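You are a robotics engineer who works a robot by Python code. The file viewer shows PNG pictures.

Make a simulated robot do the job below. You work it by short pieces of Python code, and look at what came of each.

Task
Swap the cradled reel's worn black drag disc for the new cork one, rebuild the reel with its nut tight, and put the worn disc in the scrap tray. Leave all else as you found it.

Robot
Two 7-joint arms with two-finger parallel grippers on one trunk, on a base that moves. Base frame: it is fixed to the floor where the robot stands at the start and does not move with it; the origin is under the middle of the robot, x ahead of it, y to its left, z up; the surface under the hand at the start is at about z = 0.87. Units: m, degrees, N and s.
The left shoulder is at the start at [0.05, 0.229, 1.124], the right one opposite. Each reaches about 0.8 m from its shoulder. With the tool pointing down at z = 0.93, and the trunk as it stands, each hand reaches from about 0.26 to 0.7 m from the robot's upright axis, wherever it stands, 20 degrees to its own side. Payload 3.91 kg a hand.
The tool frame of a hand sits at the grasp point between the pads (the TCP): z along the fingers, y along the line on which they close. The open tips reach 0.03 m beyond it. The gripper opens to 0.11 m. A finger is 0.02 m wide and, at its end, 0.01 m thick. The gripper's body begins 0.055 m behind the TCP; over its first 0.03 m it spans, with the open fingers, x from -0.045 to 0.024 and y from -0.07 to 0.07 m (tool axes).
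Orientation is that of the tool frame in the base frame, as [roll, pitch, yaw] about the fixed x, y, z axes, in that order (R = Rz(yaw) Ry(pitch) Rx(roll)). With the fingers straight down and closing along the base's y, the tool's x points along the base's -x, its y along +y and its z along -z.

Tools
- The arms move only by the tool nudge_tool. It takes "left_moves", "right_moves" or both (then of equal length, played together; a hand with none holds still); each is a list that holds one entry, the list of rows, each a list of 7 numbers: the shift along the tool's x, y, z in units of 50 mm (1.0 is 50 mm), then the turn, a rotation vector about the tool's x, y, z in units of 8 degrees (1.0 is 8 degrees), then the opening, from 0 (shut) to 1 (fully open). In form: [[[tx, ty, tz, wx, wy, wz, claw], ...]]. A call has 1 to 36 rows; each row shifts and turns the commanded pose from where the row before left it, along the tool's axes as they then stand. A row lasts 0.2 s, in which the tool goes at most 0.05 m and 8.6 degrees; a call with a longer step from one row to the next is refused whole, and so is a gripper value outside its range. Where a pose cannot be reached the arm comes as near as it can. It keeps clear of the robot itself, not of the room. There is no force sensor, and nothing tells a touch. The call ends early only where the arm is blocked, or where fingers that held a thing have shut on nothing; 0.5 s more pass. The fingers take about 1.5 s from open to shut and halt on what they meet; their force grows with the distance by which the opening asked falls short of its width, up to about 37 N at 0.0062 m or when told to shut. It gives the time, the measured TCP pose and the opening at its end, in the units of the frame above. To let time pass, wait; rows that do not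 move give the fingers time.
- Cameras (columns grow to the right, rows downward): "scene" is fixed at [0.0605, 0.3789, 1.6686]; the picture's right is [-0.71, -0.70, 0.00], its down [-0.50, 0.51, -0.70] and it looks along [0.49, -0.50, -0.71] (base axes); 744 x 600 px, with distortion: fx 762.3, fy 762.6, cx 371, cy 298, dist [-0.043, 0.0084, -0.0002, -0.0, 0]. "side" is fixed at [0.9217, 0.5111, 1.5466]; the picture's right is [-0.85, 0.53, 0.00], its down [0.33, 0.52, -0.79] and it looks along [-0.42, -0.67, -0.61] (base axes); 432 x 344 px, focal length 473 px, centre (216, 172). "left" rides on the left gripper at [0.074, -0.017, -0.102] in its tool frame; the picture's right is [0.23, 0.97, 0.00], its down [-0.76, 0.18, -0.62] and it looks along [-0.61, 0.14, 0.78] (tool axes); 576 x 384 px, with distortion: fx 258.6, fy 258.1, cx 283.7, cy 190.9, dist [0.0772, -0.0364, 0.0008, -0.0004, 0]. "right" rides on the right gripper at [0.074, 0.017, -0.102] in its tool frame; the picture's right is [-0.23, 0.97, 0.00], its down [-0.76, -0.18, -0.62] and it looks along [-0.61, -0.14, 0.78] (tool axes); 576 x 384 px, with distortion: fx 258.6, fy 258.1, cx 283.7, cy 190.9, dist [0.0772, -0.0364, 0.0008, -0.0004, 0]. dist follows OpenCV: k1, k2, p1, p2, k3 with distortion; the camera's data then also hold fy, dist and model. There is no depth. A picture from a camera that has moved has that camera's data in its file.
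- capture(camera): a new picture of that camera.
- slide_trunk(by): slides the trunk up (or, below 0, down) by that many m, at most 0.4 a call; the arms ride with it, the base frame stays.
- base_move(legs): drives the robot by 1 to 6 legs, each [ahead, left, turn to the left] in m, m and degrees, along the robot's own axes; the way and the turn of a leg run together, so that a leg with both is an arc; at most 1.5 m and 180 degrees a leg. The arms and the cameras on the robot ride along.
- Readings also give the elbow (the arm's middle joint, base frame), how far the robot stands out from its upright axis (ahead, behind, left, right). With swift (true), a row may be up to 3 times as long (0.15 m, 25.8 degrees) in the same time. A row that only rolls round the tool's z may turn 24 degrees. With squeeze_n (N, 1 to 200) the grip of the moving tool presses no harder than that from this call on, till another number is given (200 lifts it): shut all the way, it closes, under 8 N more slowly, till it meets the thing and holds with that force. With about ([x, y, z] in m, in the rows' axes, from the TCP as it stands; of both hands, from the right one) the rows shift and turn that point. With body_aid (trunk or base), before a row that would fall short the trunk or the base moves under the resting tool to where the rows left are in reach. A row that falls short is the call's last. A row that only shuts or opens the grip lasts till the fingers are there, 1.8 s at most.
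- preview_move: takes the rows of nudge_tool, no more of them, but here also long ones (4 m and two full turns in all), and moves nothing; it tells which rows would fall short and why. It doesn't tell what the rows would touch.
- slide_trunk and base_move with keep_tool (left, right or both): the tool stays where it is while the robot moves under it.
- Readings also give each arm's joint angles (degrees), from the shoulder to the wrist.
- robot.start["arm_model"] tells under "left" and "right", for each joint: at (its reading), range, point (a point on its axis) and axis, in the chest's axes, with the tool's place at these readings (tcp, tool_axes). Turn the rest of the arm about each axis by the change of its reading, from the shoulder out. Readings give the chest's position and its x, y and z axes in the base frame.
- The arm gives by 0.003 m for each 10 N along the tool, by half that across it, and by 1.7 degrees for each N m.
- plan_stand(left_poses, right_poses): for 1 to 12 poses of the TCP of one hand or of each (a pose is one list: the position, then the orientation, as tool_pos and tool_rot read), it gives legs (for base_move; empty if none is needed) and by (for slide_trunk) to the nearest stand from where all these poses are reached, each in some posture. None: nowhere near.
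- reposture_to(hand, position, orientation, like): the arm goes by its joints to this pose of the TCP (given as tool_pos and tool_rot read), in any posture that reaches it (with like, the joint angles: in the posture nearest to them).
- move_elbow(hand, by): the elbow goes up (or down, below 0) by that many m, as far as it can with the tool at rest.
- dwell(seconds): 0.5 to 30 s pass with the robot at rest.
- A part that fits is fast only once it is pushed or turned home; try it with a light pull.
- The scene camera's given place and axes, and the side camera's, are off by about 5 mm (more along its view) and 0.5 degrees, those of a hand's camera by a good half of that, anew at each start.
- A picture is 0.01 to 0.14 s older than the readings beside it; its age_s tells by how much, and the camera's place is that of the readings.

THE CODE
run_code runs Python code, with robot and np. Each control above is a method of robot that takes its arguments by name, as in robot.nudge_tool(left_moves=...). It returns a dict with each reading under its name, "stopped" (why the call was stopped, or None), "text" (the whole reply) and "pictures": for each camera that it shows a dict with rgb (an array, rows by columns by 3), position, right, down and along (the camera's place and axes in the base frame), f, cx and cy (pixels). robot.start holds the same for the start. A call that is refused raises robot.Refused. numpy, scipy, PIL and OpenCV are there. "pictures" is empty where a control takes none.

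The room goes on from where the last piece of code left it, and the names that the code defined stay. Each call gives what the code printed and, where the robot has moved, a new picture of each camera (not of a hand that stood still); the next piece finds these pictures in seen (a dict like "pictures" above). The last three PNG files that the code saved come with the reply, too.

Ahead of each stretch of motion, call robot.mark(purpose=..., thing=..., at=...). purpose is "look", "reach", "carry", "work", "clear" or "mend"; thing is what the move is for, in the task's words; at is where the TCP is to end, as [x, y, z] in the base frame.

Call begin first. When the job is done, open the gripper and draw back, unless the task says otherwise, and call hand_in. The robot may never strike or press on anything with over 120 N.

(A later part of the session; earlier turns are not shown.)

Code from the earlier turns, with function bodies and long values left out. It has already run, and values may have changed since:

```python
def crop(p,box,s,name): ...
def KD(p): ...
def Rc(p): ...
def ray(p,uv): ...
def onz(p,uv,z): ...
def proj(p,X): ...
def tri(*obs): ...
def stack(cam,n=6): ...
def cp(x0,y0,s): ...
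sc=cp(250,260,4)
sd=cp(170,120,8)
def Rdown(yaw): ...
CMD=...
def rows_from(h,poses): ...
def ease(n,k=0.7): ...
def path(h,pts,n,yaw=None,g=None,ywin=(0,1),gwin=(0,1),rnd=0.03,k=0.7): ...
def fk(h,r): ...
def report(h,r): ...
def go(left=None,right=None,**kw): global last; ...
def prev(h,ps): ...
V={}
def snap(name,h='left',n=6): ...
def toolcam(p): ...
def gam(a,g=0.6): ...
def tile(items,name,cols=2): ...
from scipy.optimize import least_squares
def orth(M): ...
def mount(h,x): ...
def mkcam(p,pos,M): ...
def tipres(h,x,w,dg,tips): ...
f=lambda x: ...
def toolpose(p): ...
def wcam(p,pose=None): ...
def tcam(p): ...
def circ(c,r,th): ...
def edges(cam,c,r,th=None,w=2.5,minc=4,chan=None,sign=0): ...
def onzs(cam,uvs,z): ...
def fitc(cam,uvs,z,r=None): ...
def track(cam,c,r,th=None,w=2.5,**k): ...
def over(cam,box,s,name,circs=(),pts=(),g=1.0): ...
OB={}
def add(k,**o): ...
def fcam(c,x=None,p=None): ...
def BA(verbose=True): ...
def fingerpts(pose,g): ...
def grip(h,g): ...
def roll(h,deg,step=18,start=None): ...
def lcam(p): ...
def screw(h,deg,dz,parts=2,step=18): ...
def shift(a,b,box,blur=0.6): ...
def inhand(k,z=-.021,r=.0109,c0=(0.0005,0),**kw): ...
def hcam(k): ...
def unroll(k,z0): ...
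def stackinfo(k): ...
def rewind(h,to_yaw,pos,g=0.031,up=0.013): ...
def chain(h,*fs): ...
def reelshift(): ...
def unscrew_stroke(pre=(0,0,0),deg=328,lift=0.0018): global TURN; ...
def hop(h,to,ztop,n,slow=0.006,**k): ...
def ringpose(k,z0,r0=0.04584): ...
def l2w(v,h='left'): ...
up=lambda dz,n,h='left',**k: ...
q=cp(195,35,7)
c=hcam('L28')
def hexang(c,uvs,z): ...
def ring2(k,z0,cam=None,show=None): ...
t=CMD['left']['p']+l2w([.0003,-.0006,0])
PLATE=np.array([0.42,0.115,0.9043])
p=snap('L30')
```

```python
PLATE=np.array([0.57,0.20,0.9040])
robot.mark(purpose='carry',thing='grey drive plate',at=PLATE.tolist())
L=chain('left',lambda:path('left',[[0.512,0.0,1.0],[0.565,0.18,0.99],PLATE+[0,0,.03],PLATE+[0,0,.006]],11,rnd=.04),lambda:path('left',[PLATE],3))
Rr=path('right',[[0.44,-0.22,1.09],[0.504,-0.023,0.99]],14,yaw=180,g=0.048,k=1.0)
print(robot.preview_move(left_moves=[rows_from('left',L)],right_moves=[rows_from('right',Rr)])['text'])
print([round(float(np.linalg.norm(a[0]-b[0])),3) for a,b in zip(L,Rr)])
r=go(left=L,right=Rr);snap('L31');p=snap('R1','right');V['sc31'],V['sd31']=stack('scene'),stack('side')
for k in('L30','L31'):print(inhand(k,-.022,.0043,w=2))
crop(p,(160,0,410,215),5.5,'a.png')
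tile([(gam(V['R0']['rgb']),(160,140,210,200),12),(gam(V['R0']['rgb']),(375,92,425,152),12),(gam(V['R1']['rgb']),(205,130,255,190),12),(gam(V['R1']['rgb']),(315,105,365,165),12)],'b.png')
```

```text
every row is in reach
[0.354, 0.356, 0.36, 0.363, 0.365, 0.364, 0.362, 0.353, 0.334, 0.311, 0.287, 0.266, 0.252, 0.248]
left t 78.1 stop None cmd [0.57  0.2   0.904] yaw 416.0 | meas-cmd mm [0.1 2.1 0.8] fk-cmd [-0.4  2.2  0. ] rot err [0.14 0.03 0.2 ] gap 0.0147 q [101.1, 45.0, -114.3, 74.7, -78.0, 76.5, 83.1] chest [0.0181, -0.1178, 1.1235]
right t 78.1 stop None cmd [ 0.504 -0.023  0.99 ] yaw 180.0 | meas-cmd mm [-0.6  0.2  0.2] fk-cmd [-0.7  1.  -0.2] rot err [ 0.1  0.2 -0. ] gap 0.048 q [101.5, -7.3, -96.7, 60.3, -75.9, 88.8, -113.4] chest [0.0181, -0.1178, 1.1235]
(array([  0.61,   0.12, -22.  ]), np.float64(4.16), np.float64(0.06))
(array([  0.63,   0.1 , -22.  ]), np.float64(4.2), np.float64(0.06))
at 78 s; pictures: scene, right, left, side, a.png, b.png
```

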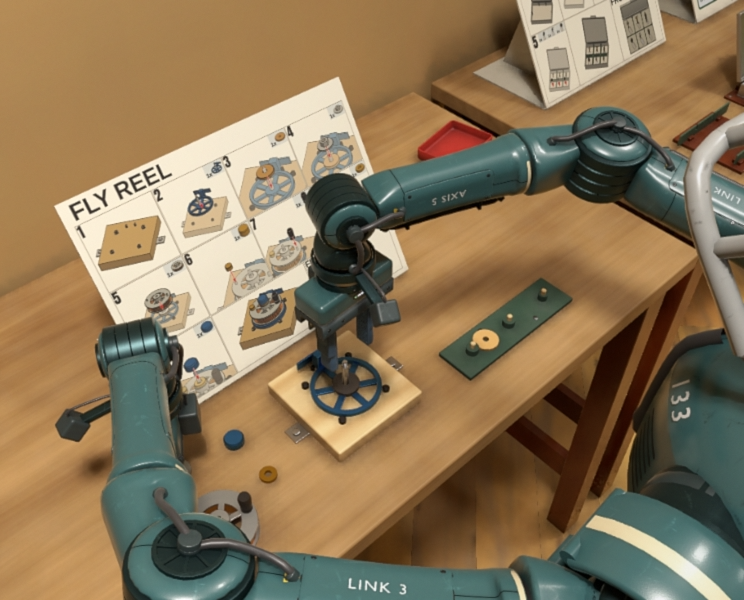

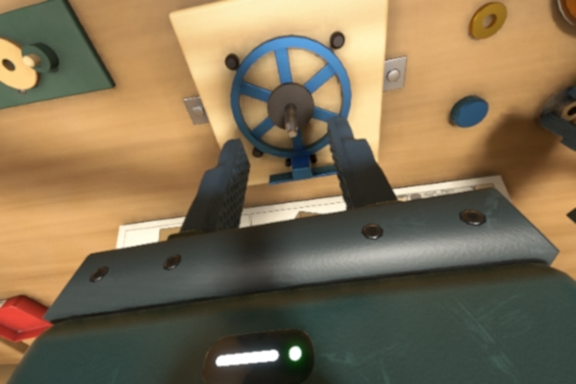

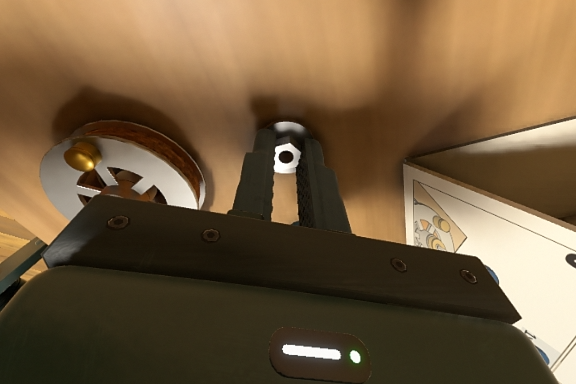

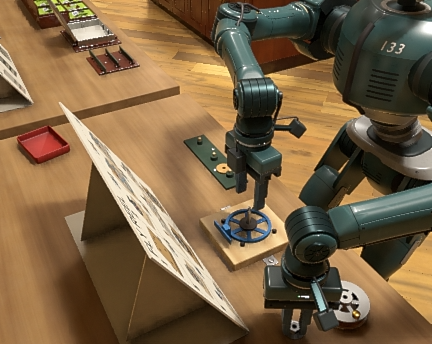

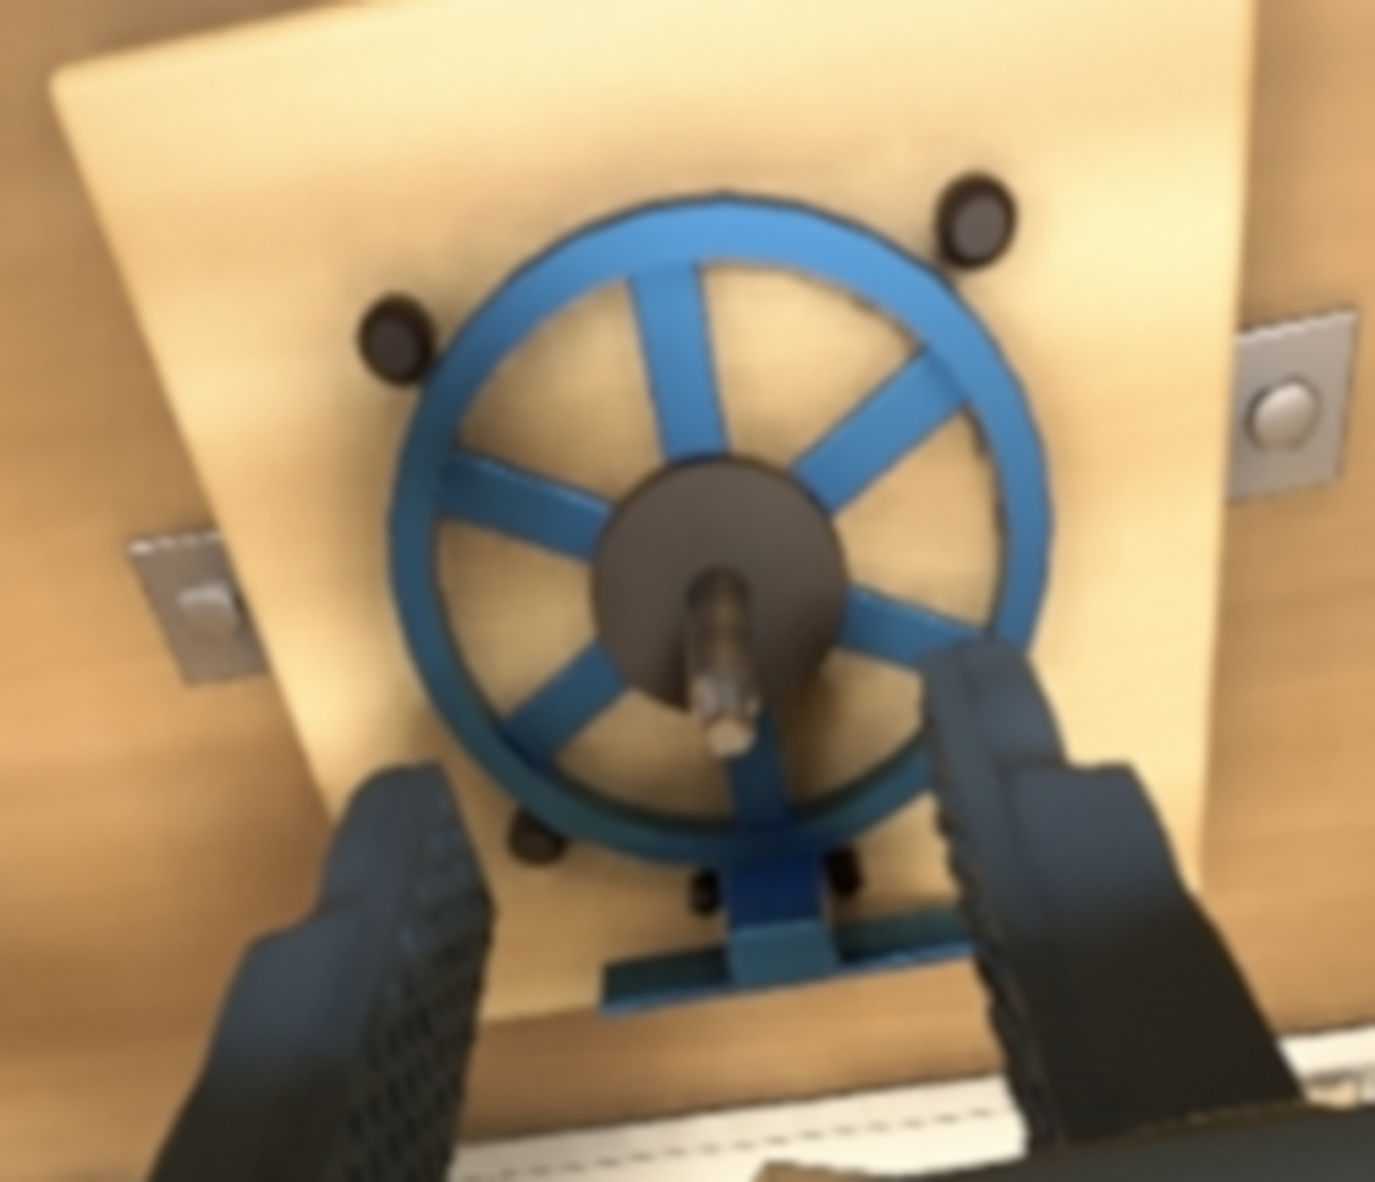

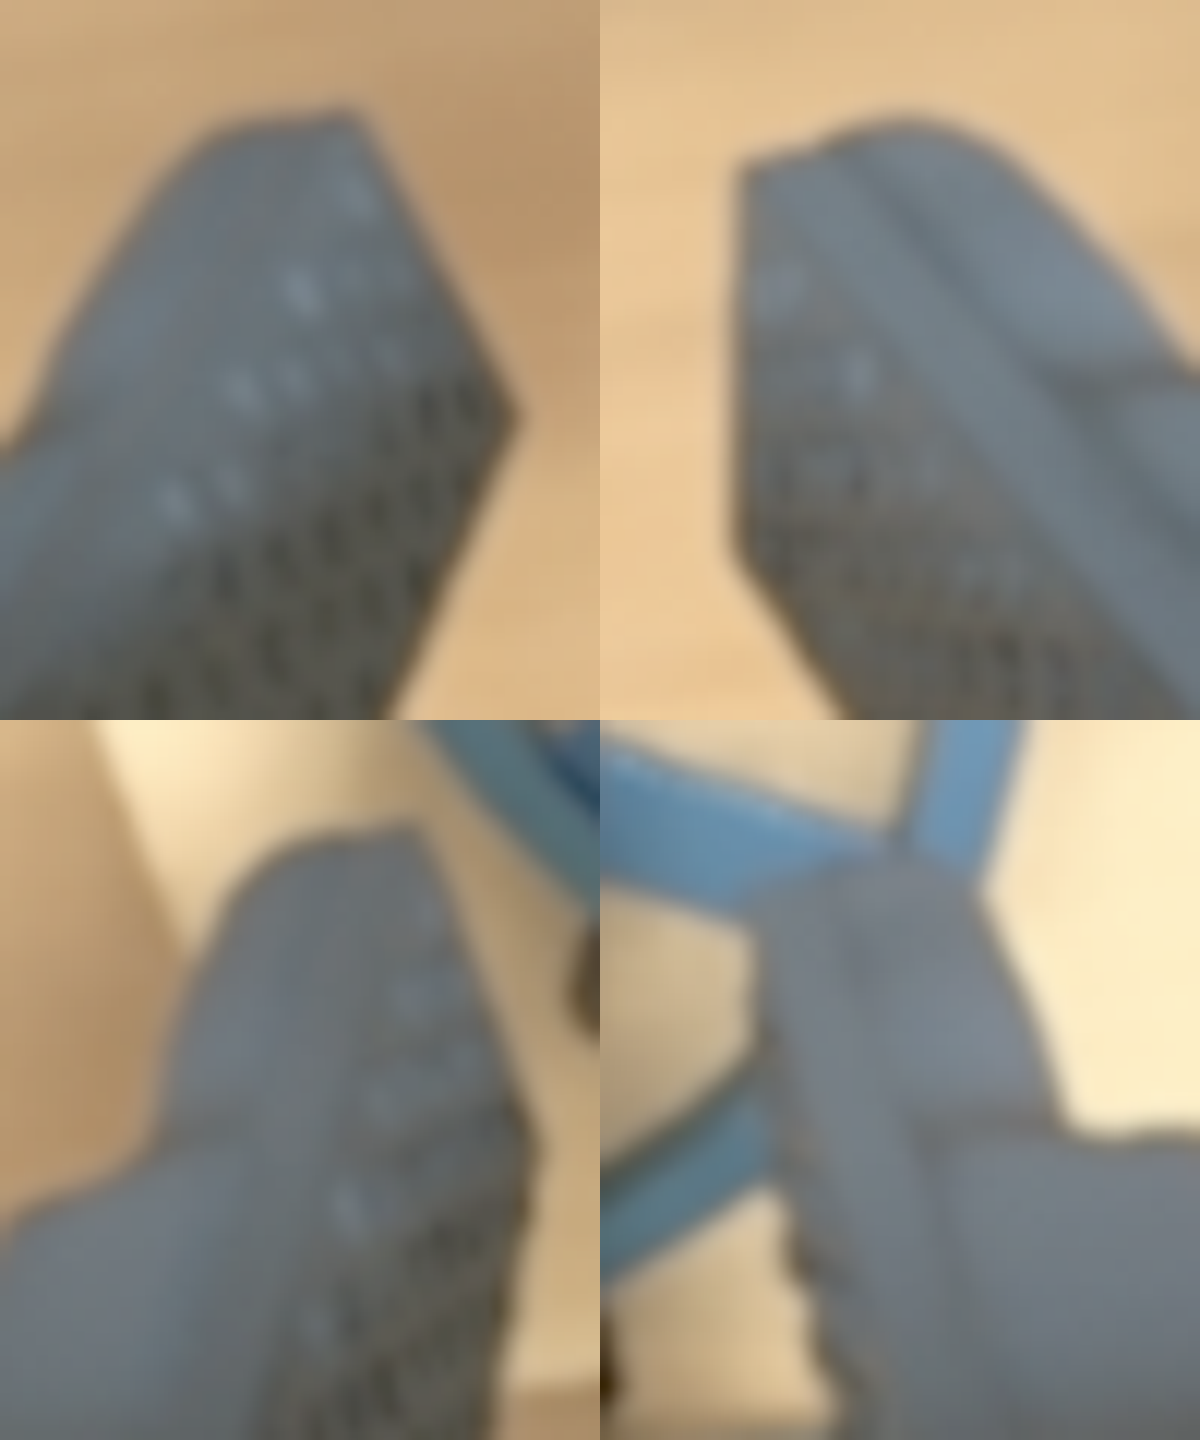

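```python
tipsR=[(.11,-1,1,cp(160,140,12)(360,103)),(.11,-1,-1,cp(160,140,12)(525,415)),(.11,1,1,cp(375,92,12)(135,160)),(.11,1,-1,cp(375,92,12)(129,550)),
(.048,-1,1,cp(205,130,12)(424,98)),(.048,-1,-1,cp(205,130,12)(545,420)),(.048,1,1,cp(315,105,12)(143,172))]
rr=cp(160,0,5.5)
add('c--',R1=rr(46,74));add('pin--',R1=rr(397,347));add('pin-+',R1=rr(976,227));add('scr+',R1=rr(1285,417));add('scr-',R1=rr(206,611));add('p1',R1=(29.5,60.5));add('cork',R1=(8,64.5))
q=cp(195,35,7);add('pin-+',L28=q(40,500),L22=q(253,181));add('pin++',L28=q(923,153),L22=q(1121,321));del OB['pin++']['scene']
q=cp(195,25,7);add('pin-+',L18=q(268,229));add('pin++',L18=q(1086,361))
CAMS,POSES,W=BA()
q=cp(160,0,5.5)
c=hcam('R1')
print('ring',ringpose('R1',-.092)*1e3,ring2('R1',-.092)*1e3, 'left L30',ringpose('L30',-.09)*1e3,ring2('L30',-.09)*1e3)
for z in(-.087,-.089,-.091): b=track(c,fitc(c,[q(593,590),q(715,460),q(846,580),q(780,702)],z)[0],.0175,w=1.5);print('disc',b[0]*1e3,b[1]*1e3)
for z in(-.044,-.046,-.048): print('tip',onz(c,q(730,738),z)*1e3)
for z in(-.086,-.088,-.090): print('L30 disc',inhand('L30',z,.0175,w=2,th=np.arange(90,290,3)))
```

```text
rms 0.8749876011209149 max 5.58759001574856
[[-0.3 -1.1 -4.8  3.3  3.8  0.8]
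 [-3.1 -0.9 -2.6  4.1 -3.6  2.8]
 [ 2.1  1.5  2.9  8.1  4.2 -1.8]
 [-4.1  4.3  2.5  2.2  3.2  0.7]] [9.56 0.53 0.24 0.03 0.83] [0.4 0.3 0.4 1.6 1.8 1.3 0.4 0.4 0.4 2.  2.4 1.5]
L0 [ 0.2  0.6  0.1  0.5 -0.1  0.5] [0.4535 0.0639 1.1629]
L1 [ 0.   0.4 -0.2  0.3  0.7  0.3] [ 0.5055 -0.0166  1.0206]
L18 [-0.3 -0.2 -0.5 -0.2  0.1 -0.4] [ 0.5069 -0.0193  0.9648]
L2 [ 1.1 -0.7  0.6 -0.  -0.4  0.4] [ 0.5076 -0.021   0.9837]
L22 [-0.   0.3  0.1  0.1 -0.1 -0.3] [ 0.5064 -0.0203  0.9522]
L28 [ 0.7 -0.1 -0.1 -0.  -0.   0.5] [ 0.5069 -0.0205  0.936 ]
L3 [-0.3  0.3  0.7  0.   0.2 -0.2] [ 0.5049 -0.0188  0.9683]
L5 [-0.5 -0.  -0.8  0.4 -0.9  0.4] [ 0.5053 -0.0198  0.9673]
Ls [-0.2 -0.  -0.2 -0.1  0.4 -0.3] [0.4346 0.1827 1.1621]
R0 [-0.2  0.3 -0.1  0.4  0.3 -0.4] [ 0.3896 -0.3068  1.1576]
R1 [-0.2 -2.   0.1 -0.6  0.1 -0.5] [ 0.5035 -0.0236  0.9905]
Rs [ 0.2  0.   0.2  0.  -0.4  0.2] [ 0.3722 -0.1871  1.1581]
c++ [0.5825 0.0452 0.8898] [0.6 0.4 0.9]
c+- [ 0.5751 -0.0929  0.8895] [0.6 0.4 0.9]
c-- [ 0.4329 -0.0844  0.8901] [0.3 0.5 1. ]
c-+ [0.4403 0.0528 0.89  ] [0.4 0.5 0.9]
p1 [ 0.4361 -0.1908  0.8936] [0.4 0.5 0.7]
p2 [ 0.432  -0.2672  0.8926] [0.5 0.7 0.8]
p3 [ 0.4279 -0.3413  0.8932] [0.6 0.8 1.1]
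cork [ 0.4345 -0.2184  0.8817] [0.4 0.6 0.7]
pin-- [ 0.4671 -0.0537  0.8972] [0.3 0.3 0.7]
pin-+ [0.4714 0.0187 0.8969] [0.2 0.2 0.6]
pin++ [0.5445 0.0143 0.8948] [0.5 0.4 1.5]
scr+ [0.5097 0.0618 0.8754] [0.4 0.3 0.9]
scr- [ 0.5004 -0.1014  0.8749] [2.5 3.4 8.5]
nut [ 0.505  -0.0191  0.9475] [0.4 0.3 0.7]
handle [ 0.5036 -0.0531  0.9475] [0.3 0.3 0.6]
w1 [ 0.4821 -0.0274  0.9214] [0.4 0.4 1.3]
w2 [ 0.4831 -0.0089  0.9213] [0.4 0.3 1.1]
w3 [ 0.4867 -0.0033  0.9215] [0.4 0.3 1.1]
w4 [ 0.485  -0.0329  0.9223] [0.4 0.4 1.2]
w5 [0.5098 0.0048 0.9221] [0.9 0.3 2. ]
w6 [ 0.5263 -0.0052  0.9202] [0.5 0.3 1.1]
ring [  3.0399   3.0515 -93.9514] [  3.2648   3.009  -94.1339] left L30 [  0.0027  -0.1671 -91.1122] [  0.3926  -0.201  -92.6343]
disc [  1.5412   3.2594 -87.    ] 18.044285057197566
disc [  2.2994   3.1249 -89.    ] 18.238876674677982
disc [  3.0512   2.9995 -91.    ] 18.418289347979723
tip [  1.784   3.79  -44.   ]
tip [  2.7621   3.6243 -46.    ]
tip [  3.7402   3.4587 -48.    ]
L30 disc (array([  0.07,  -0.32, -86.  ]), np.float64(17.84), np.float64(0.17))
L30 disc (array([  0.81,  -0.15, -88.  ]), np.float64(18.0), np.float64(0.16))
L30 disc (array([  1.35,  -0.18, -90.  ]), np.float64(18.1), np.float64(0.2))
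at 78 s; pictures: none, as the robot has not moved
```

```python
t=CMD['right']['p']+[.0025,.0032,-.0615]
robot.mark(purpose='reach',thing='worn black drag disc',at=t.round(4).tolist())
r=go(right=chain('right',lambda:path('right',[t+[0,0,.03],t+[0,0,.004]],5,g=.044),lambda:path('right',[t],2)));p=snap('R2','right');V['sc32'],V['sd32']=stack('scene'),stack('side')
print('ring',ringpose('R2',-.031)*1e3,ring2('R2',-.031)*1e3,'L28',ringpose('L28',-.038)*1e3,ring2('L28',-.038)*1e3)
for z in(-.025,-.027,-.029): print(inhand('R2',z,.018,w=2.5,c0=(0,0)))
crop(gam(p['rgb'],.8),(195,35,385,215),6.5,'a.png')
tile([(gam(V['sc32']['rgb'],.7),(305,340,395,425),7.6),(gam(V['sd32']['rgb'],.7),(215,190,285,255),9.7)],'c.png',2)
```

```text
right t 79.8 stop None cmd [ 0.5065 -0.0198  0.9285] yaw 180.0 | meas-cmd mm [ 0.9 -0.2  0.6] fk-cmd [-0.8 -0.2 -0.4] rot err [ 0.2  0.1 -0. ] gap 0.0447 q [95.6, -7.8, -100.2, 60.4, -79.6, 83.3, -113.1] chest [0.0181, -0.1177, 1.1235]
ring [  0.1698  -0.1017 -32.5045] [  0.4149  -0.1485 -32.7708] L28 [  0.7498  -0.6227 -38.4903] [  1.3362  -0.7914 -39.989 ]
(array([ -1.54,   0.12, -25.  ]), np.float64(17.32), np.float64(0.17))
(array([ -0.54,  -0.14, -27.  ]), np.float64(17.61), np.float64(0.16))
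(array([ -0.53,  -0.1 , -29.  ]), np.float64(18.47), np.float64(0.2))
at 80 s; pictures: scene, right, side, a.png, c.png
```

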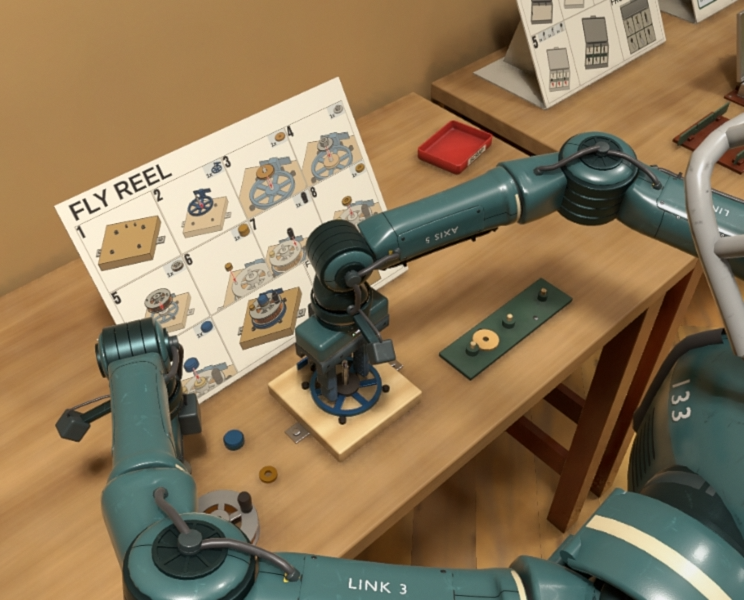

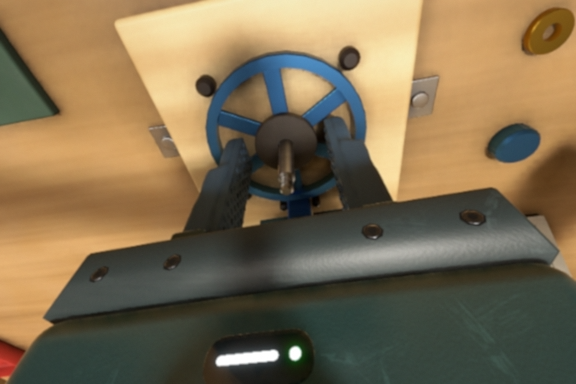

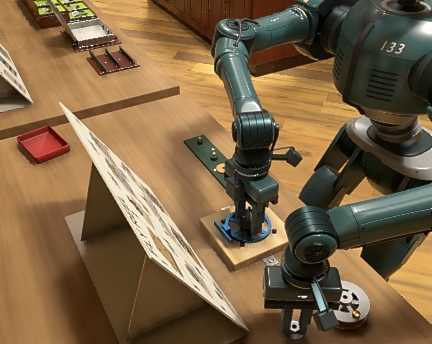

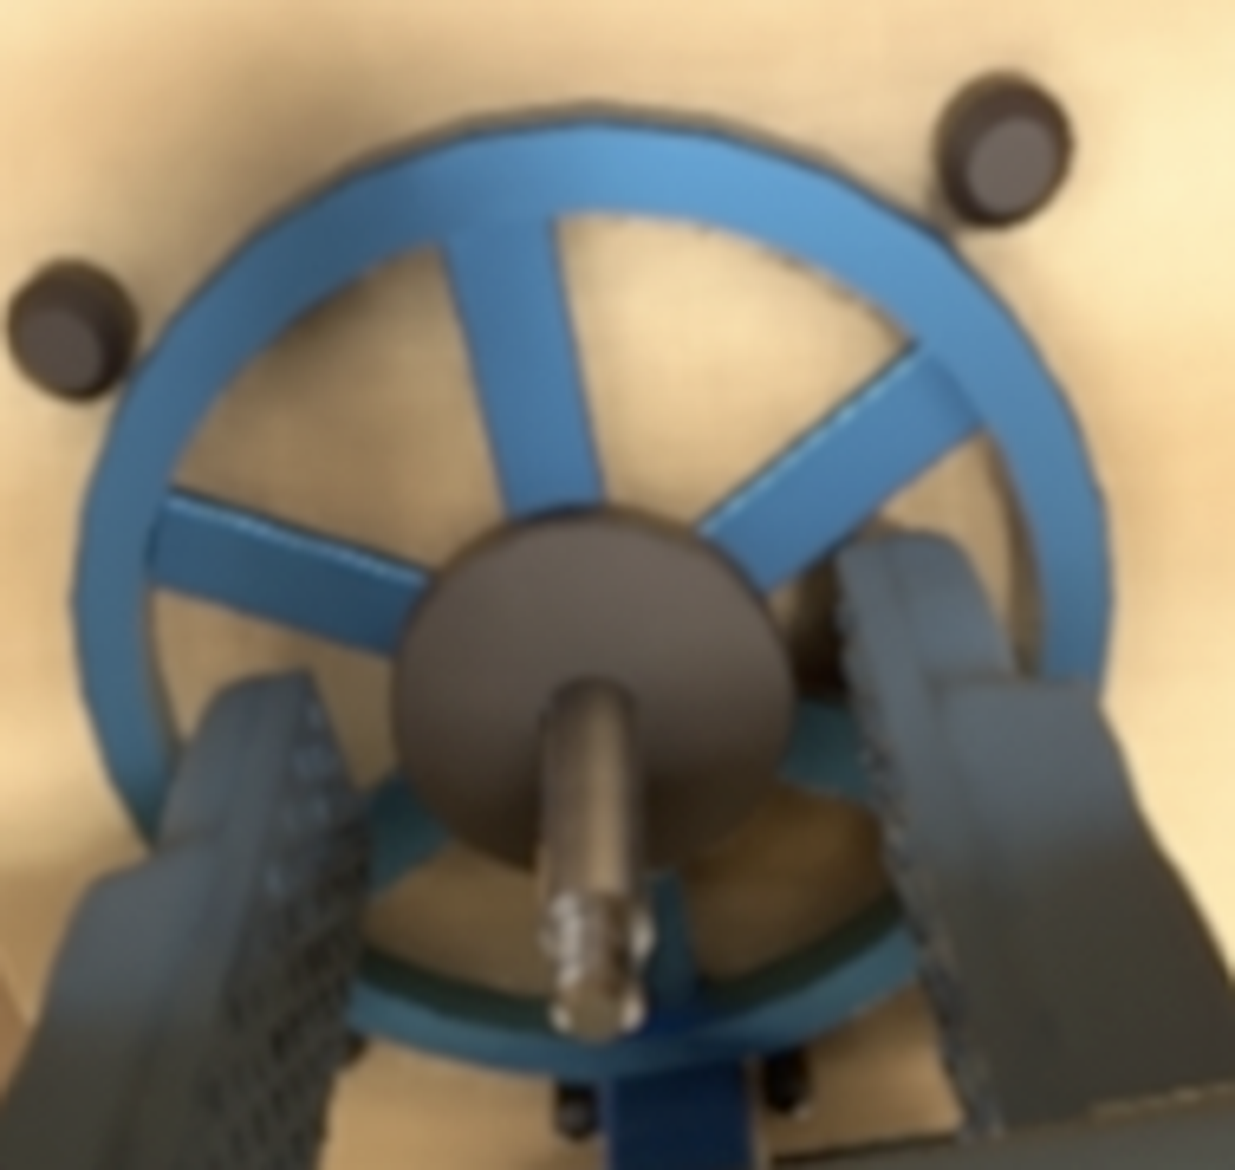

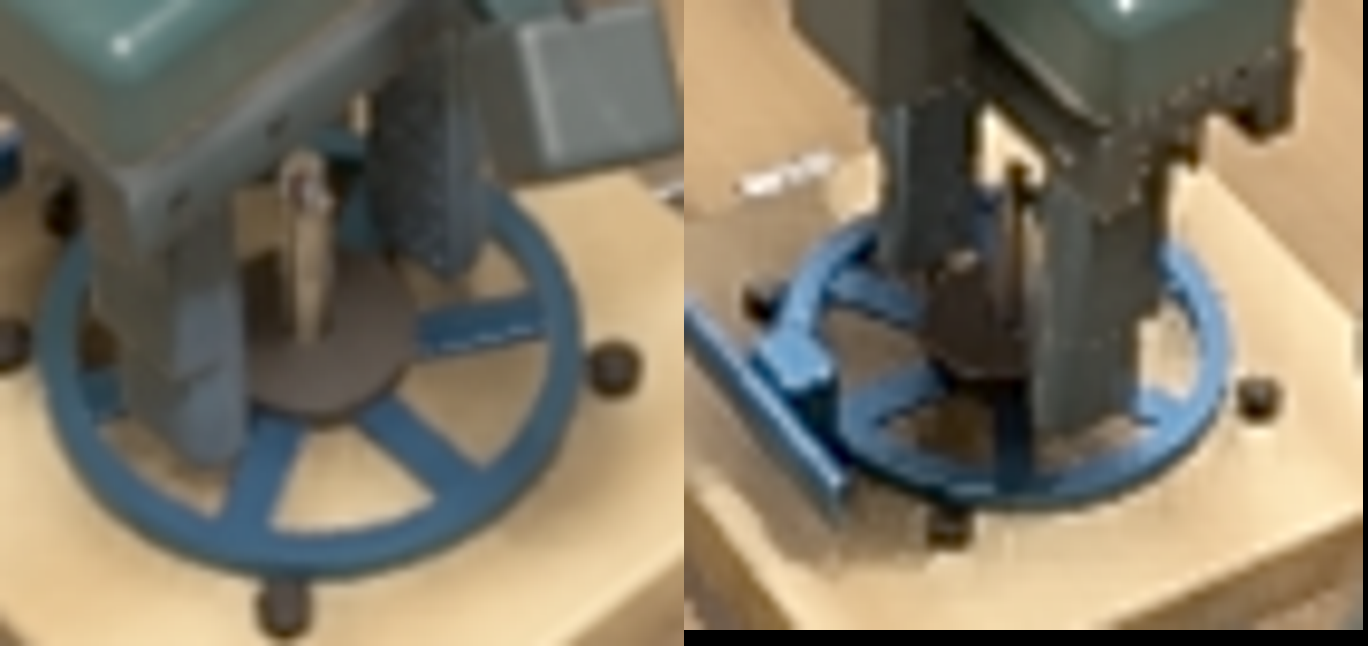

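```python
r=go(right=chain('right',lambda:path('right',[CMD['right']['p']+[-.0002,0,-.001]],1,g=.041),lambda:grip('right',0)));snap('R3','right')
if 0.033<r['right_finger_gap']<0.0375:
    robot.mark(purpose='carry',thing='worn black drag disc',at=[0.50,-0.47,1.02])
    r=go(right=chain('right',up(.012,4,'right'),up(.043,6,'right')));p=snap('R4','right');reelshift();V['sc33'],V['sd33']=V['sc'],V['sd']
    tile([(gam(V['R3']['rgb'],.8),(195,35,375,215),3.8),(gam(V['R4']['rgb'],.8),(195,25,375,205),3.8),(gam(V['sc']['rgb'],.7),(305,340,395,425),7.6),(gam(V['sd']['rgb'],.7),(215,190,285,255),9.7)],'c.png',2)
```

```text
right t 80.6 stop None cmd [ 0.5063 -0.0198  0.9275] yaw 180.0 | meas-cmd mm [-0.6 -1.4  0.5] fk-cmd [-1.8 -0.1 -0.4] rot err [ 0.2  0.1 -0. ] gap 0.0348 q [95.5, -7.7, -100.2, 60.7, -79.6, 83.2, -112.9] chest [0.0181, -0.1178, 1.1235]
right t 83.1 stop None cmd [ 0.5063 -0.0198  0.9825] yaw 180.0 | meas-cmd mm [ 0.1 -0.6 -0.9] fk-cmd [-0.1  0.7 -0.4] rot err [ 0.2  0.2 -0. ] gap 0.0348 q [100.4, -7.9, -96.7, 59.2, -76.8, 88.3, -113.9] chest [0.0182, -0.1177, 1.1235]
   scene window (array([-0.9 , -3.59]), 0.5)
   scene rim (array([-0.14, -0.17]), 0.62)
   side foot (array([-0.35, -0.45]), 0.85)
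at 83 s; pictures: scene, right, side, c.png
```

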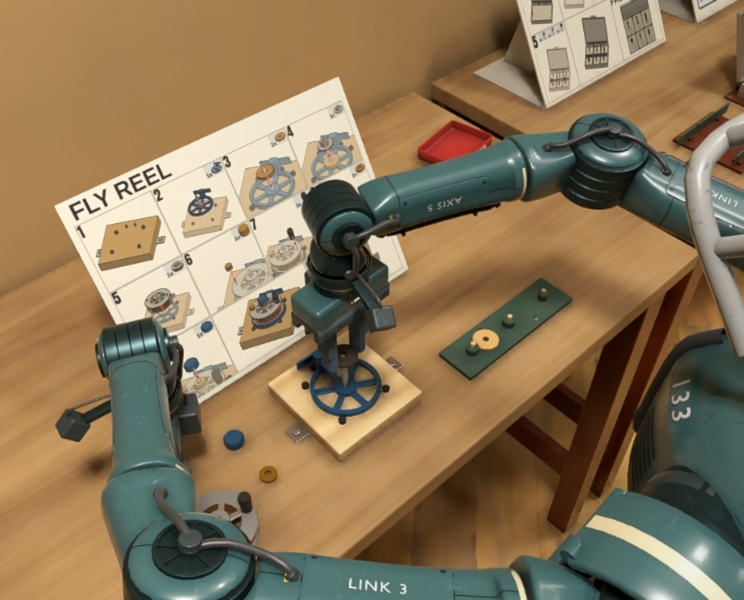

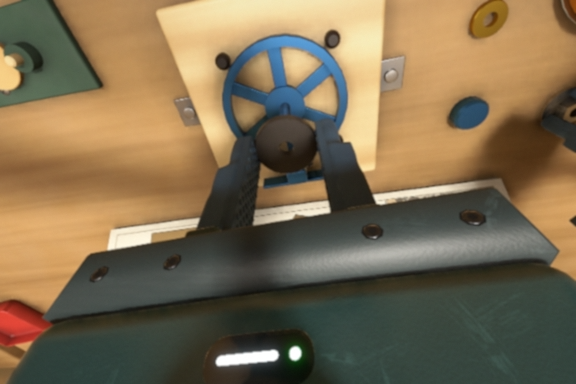

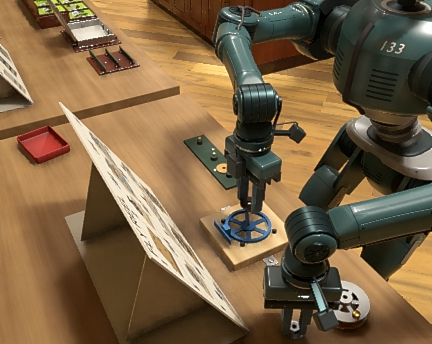

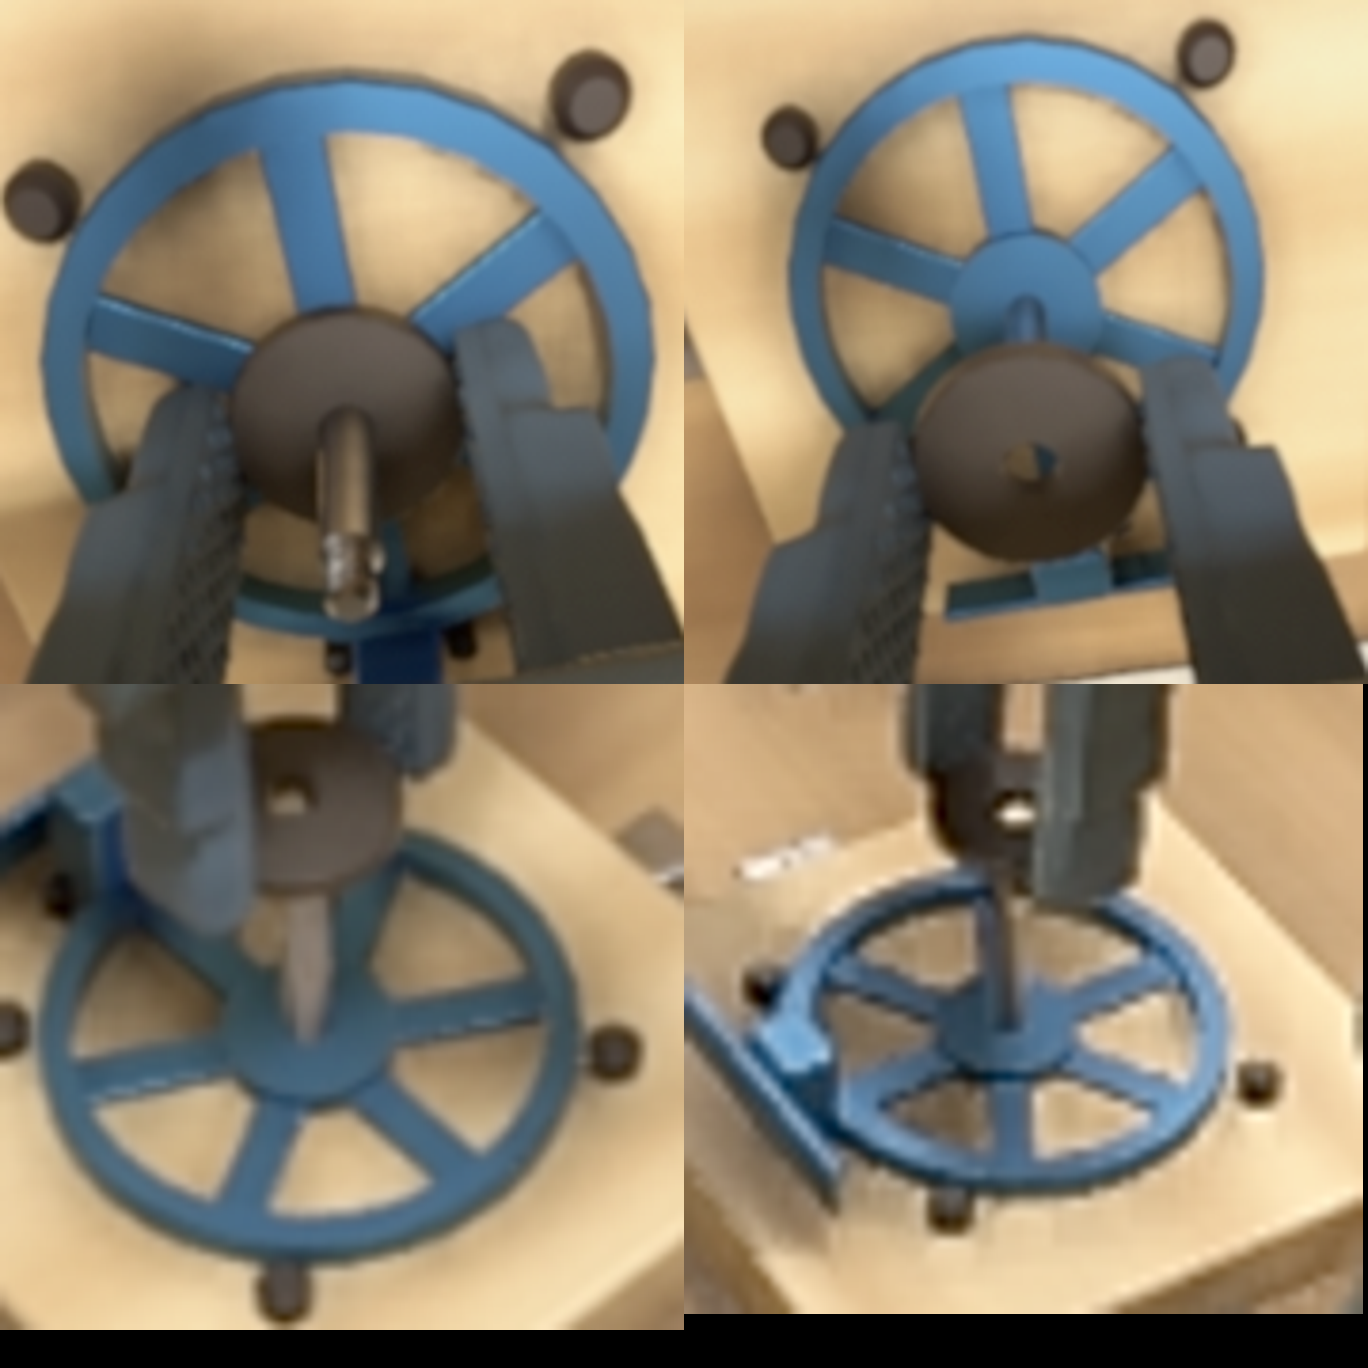

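```python
robot.mark(purpose='clear',thing='grey drive plate',at=[0.57,0.20,0.94])
r=go(left=grip('left',0.027));snap('L32');print(inhand('L32',-.022,.0043,w=2))
CORK=np.array([0.4343,-0.2192,0.907])
robot.mark(purpose='reach',thing='new cork disc',at=CORK.tolist())
L=hop('left',CORK+[0,0,.022],1.015,19,slow=0,yaw=298,g=.046,ywin=(.15,.8),gwin=(.15,.6),rnd=.05)
Rr=path('right',[[0.506,-0.05,1.01],[0.52,-0.50,1.01]],15,k=.8);Rr+=[Rr[-1]]*4
print([round(float(np.linalg.norm(a[0]-b[0])),3) for a,b in zip(L,Rr)])
pv=robot.preview_move(left_moves=[rows_from('left',L)],right_moves=[rows_from('right',Rr)])['text'];print(pv)
if 'every row' in pv:
    r=go(left=L,right=Rr);p=snap('L33');snap('R5','right');V['sc34'],V['sd34']=stack('scene'),stack('side')
    crop(gam(p['rgb'],.8),(195,20,385,220),6.5,'a.png')
    for k in('R4','R5'):print(inhand(k,-.0265,.018,w=2.5,c0=(0,0)))
```

```text
left t 83.6 stop None cmd [0.57  0.2   0.904] yaw 416.0 | meas-cmd mm [0.2 2.2 0.5] fk-cmd [-0.4  2.7 -0.7] rot err [ 0.08 -0.06  0.2 ] gap 0.027 q [101.0, 45.0, -114.3, 74.6, -78.0, 76.5, 83.1] chest [0.0181, -0.1178, 1.1235]
(array([  0.02,  -0.06, -22.  ]), np.float64(4.19), np.float64(0.06))
[0.248, 0.261, 0.283, 0.309, 0.323, 0.329, 0.335, 0.341, 0.345, 0.348, 0.348, 0.345, 0.337, 0.325, 0.309, 0.296, 0.298, 0.301, 0.305]
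every row is in reach
Traceback (most recent call last):
  File "code49", line 11, in <module>
    r=go(left=L,right=Rr);p=snap('L33');snap('R5','right');V['sc34'],V['sd34']=stack('scene'),stack('side')
  File "code4", line 47, in go
    r=robot.nudge_tool(**a,**kw)
Refused: row 5 steps farther than a row can; nothing moved
at 84 s; pictures: scene, left, side
```

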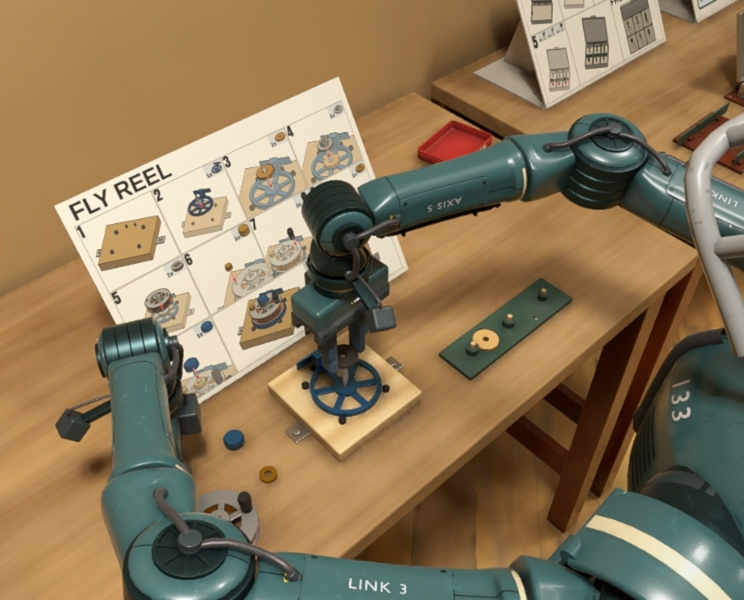

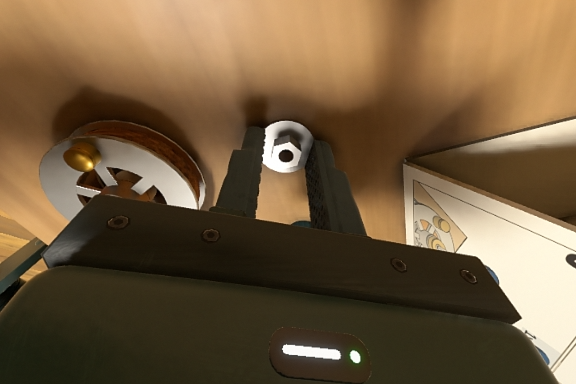

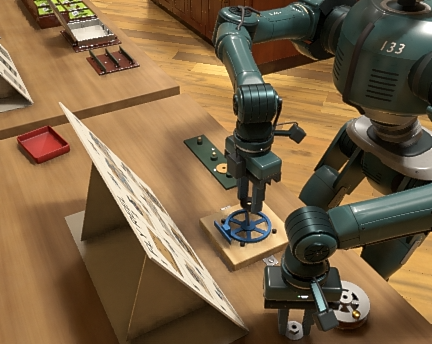

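```python
def withyaw(h,ps,yaw,i0,i1):
    y0=CMD[h]['yaw'];assert abs(yaw-y0)/(i1-i0)<=8.5
    return [(q,Rdown(y0+(yaw-y0)*np.clip((i+1-i0)/(i1-i0),0,1)),g) for i,(q,Q,g) in enumerate(ps)]
L=withyaw('left',hop('left',CORK+[0,0,.022],1.015,19,slow=0,g=.046,gwin=(.15,.6),rnd=.05),298,3,18)
pv=robot.preview_move(left_moves=[rows_from('left',L)],right_moves=[rows_from('right',Rr)])['text'];print(pv)
if 'every row' in pv:
    r=go(left=L,right=Rr);p=snap('L33');snap('R5','right');V['sc34'],V['sd34']=stack('scene'),stack('side')
    crop(gam(p['rgb'],.8),(195,20,385,220),6.5,'a.png')
    for k in('R4','R5'):print(inhand(k,-.0265,.018,w=2.5,c0=(0,0)))
```

```text
every row is in reach
left t 87.8 stop None cmd [ 0.4343 -0.2192  0.929 ] yaw 298.0 | meas-cmd mm [ 1.2  0.7 -0.3] fk-cmd [ 0.5  1.1 -0.4] rot err [ 0.22  0.01 -0.  ] gap 0.0457 q [98.7, -3.4, -101.1, 80.2, -79.4, 80.5, 20.1] chest [0.0182, -0.1178, 1.1233]
right t 87.8 stop None cmd [ 0.52 -0.5   1.01] yaw 180.0 | meas-cmd mm [1.2 1.  1.6] fk-cmd [ 0.4  1.9 -0.5] rot err [ 0.2  0.1 -0. ] gap 0.0348 q [105.6, 58.3, -98.9, 82.7, -82.3, 95.5, -156.1] chest [0.0182, -0.1178, 1.1233]
(array([ -0.24,  -0.16, -26.5 ]), np.float64(18.28), np.float64(0.18))
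(array([ -0.01,  -0.09, -26.5 ]), np.float64(18.33), np.float64(0.22))
at 88 s; pictures: scene, right, left, side, a.png
```

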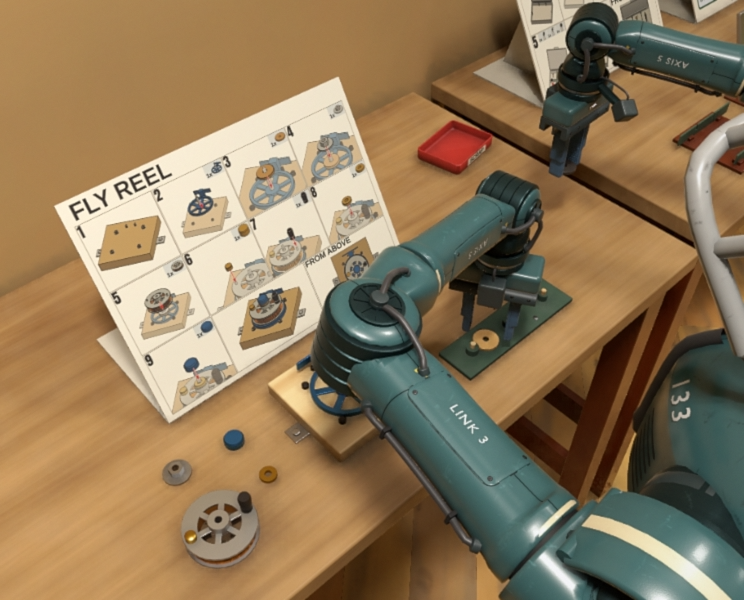

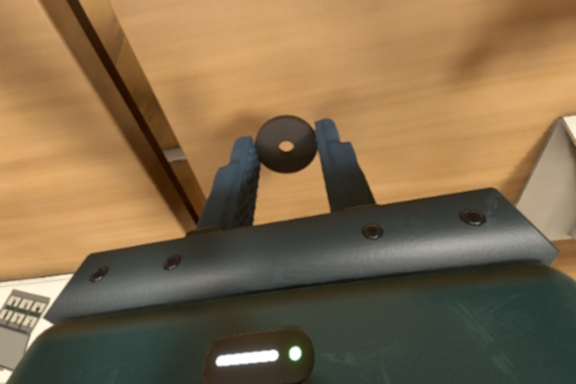

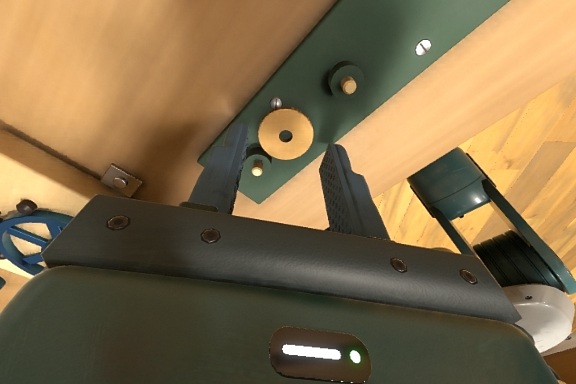

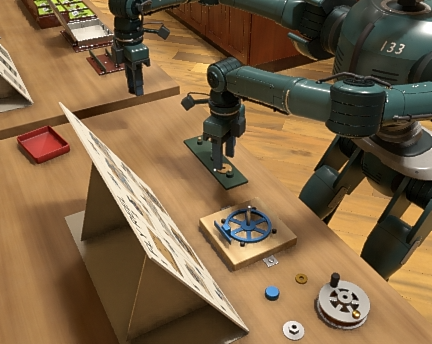

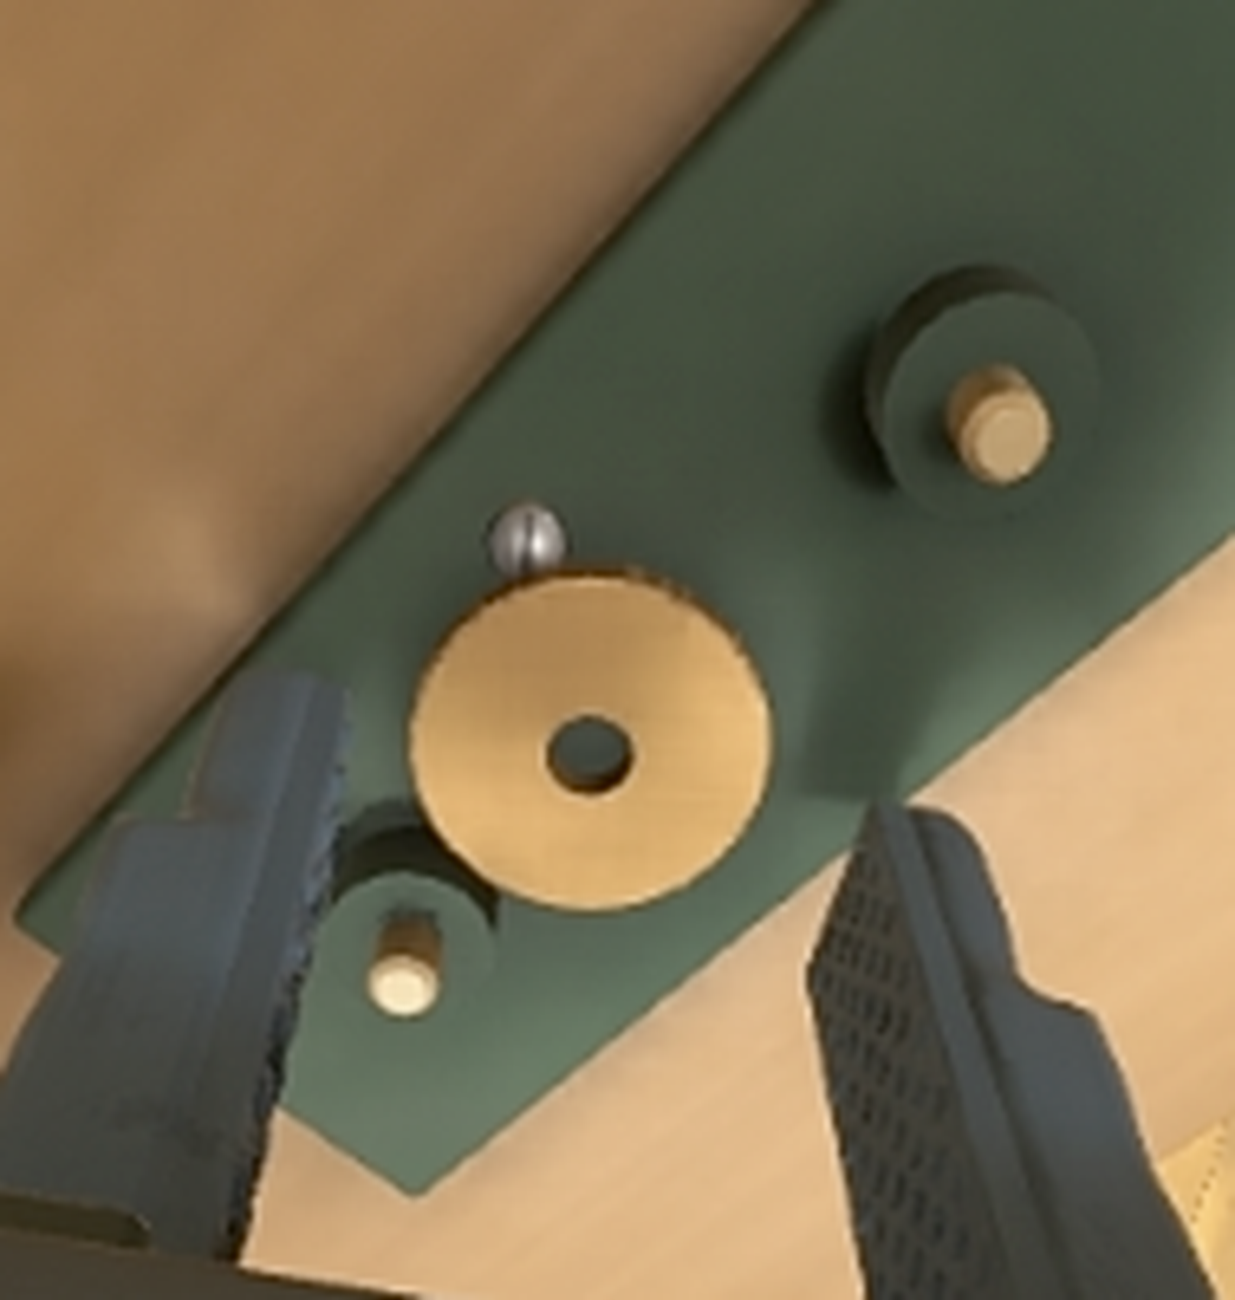

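```python
q=cp(195,20,6.5)
add('p1',L33=q(403,988));add('p2',L33=q(1005,437));add('cork',L33=q(590,755));add('scr-',L33=(118.6,182.3))
add('scrM',L33=q(528,540),side=sd(358,399))
add('m-+',L33=q(417,1198),scene=sc(882,472),side=sd(625,487))
CAMS,POSES,W=BA(False)
t,R=POSES['L33'];print('tool',t,toolpose(V['L33'])[0])
for k in('cork','p1','p2','scrM','m-+'): print(k,W[k],Rdown(180).apply(R.T@(W[k]-t))*1e3)
E={}
for k in('L1','L2','L3','L33','scene'):
    b=track(CAMS[k],W['cork'],.018,w=2,chan=(-.6,-.6,0),minc=10);E[k]=b[3];print(k,b[:3])
def f(x):
    n=np.array([x[4],x[5],1]);o=[]
    for k,e in E.items():
        c=CAMS[k];X=onzs(c,e,x[2]);d=X-c['position'];X=c['position']+d*(((x[:3]-c['position'])@n)/(d@n))[:,None];o.append((np.linalg.norm(X-x[:3],axis=1)-x[3])*(1 if k=='L33' else .5))
    return np.concatenate(o)
s=least_squares(f,np.r_[W['cork'],.018,0,0],loss='cauchy',f_scale=.0001,x_scale=[.001]*4+[.05]*2);print(s.x[:4],np.degrees(s.x[4:]))
for z in(-.046,-.048,-.05):print(inhand('L33',z,.018,c0=(0.002,0),w=3,chan=(-.6,-.6,0)))
over(CAMS['L3'],(0,115,85,185),14,'a.png',[(s.x[:3],s.x[3]),(s.x[:3]-[0,0,.004],s.x[3])])
over(fcam('scene',p=V['sc34']),(460,318,510,365),22,'b.png',[(s.x[:3],s.x[3]),(s.x[:3]-[0,0,.004],s.x[3])])
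```

```text
tool [ 0.435  -0.2186  0.9289] [ 0.4356 -0.218   0.929 ]
cork [ 0.4349 -0.2182  0.8817] [  0.1646  -0.0062 -47.1755]
p1 [ 0.4364 -0.1906  0.8936] [ 23.8906 -14.2809 -35.3963]
p2 [ 0.4323 -0.2657  0.8936] [-40.4937  24.5913 -35.0758]
scrM [ 0.4524 -0.229   0.8766] [-17.6115 -10.3848 -52.2573]
m-+ [ 0.4091 -0.1555  0.8756] [ 67.5892  -6.6709 -53.5941]
L1 (array([ 0.435 , -0.218 ,  0.8817]), np.float64(0.017921073405962256), np.float64(8.645496482118445e-05))
L2 (array([ 0.4351, -0.218 ,  0.8817]), np.float64(0.017911124983499643), np.float64(0.00010036691036581849))
L3 (array([ 0.4352, -0.2178,  0.8817]), np.float64(0.017913665174122587), np.float64(0.00010739263828686563))
L33 (array([ 0.4351, -0.2183,  0.8817]), np.float64(0.017789474699601668), np.float64(7.383061122289564e-05))
scene (array([ 0.4346, -0.2182,  0.8817]), np.float64(0.017997893533443218), np.float64(0.00014113429029993102))
[ 0.435  -0.2182  0.8814  0.0179] [-0.2316  0.3199]
(array([ -0.57,  -0.3 , -46.  ]), np.float64(17.65), np.float64(0.07))
(array([  0.39,  -0.06, -48.  ]), np.float64(17.88), np.float64(0.07))
(array([  1.35,   0.17, -50.  ]), np.float64(18.1), np.float64(0.07))
at 88 s; pictures: a.png, b.png
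```

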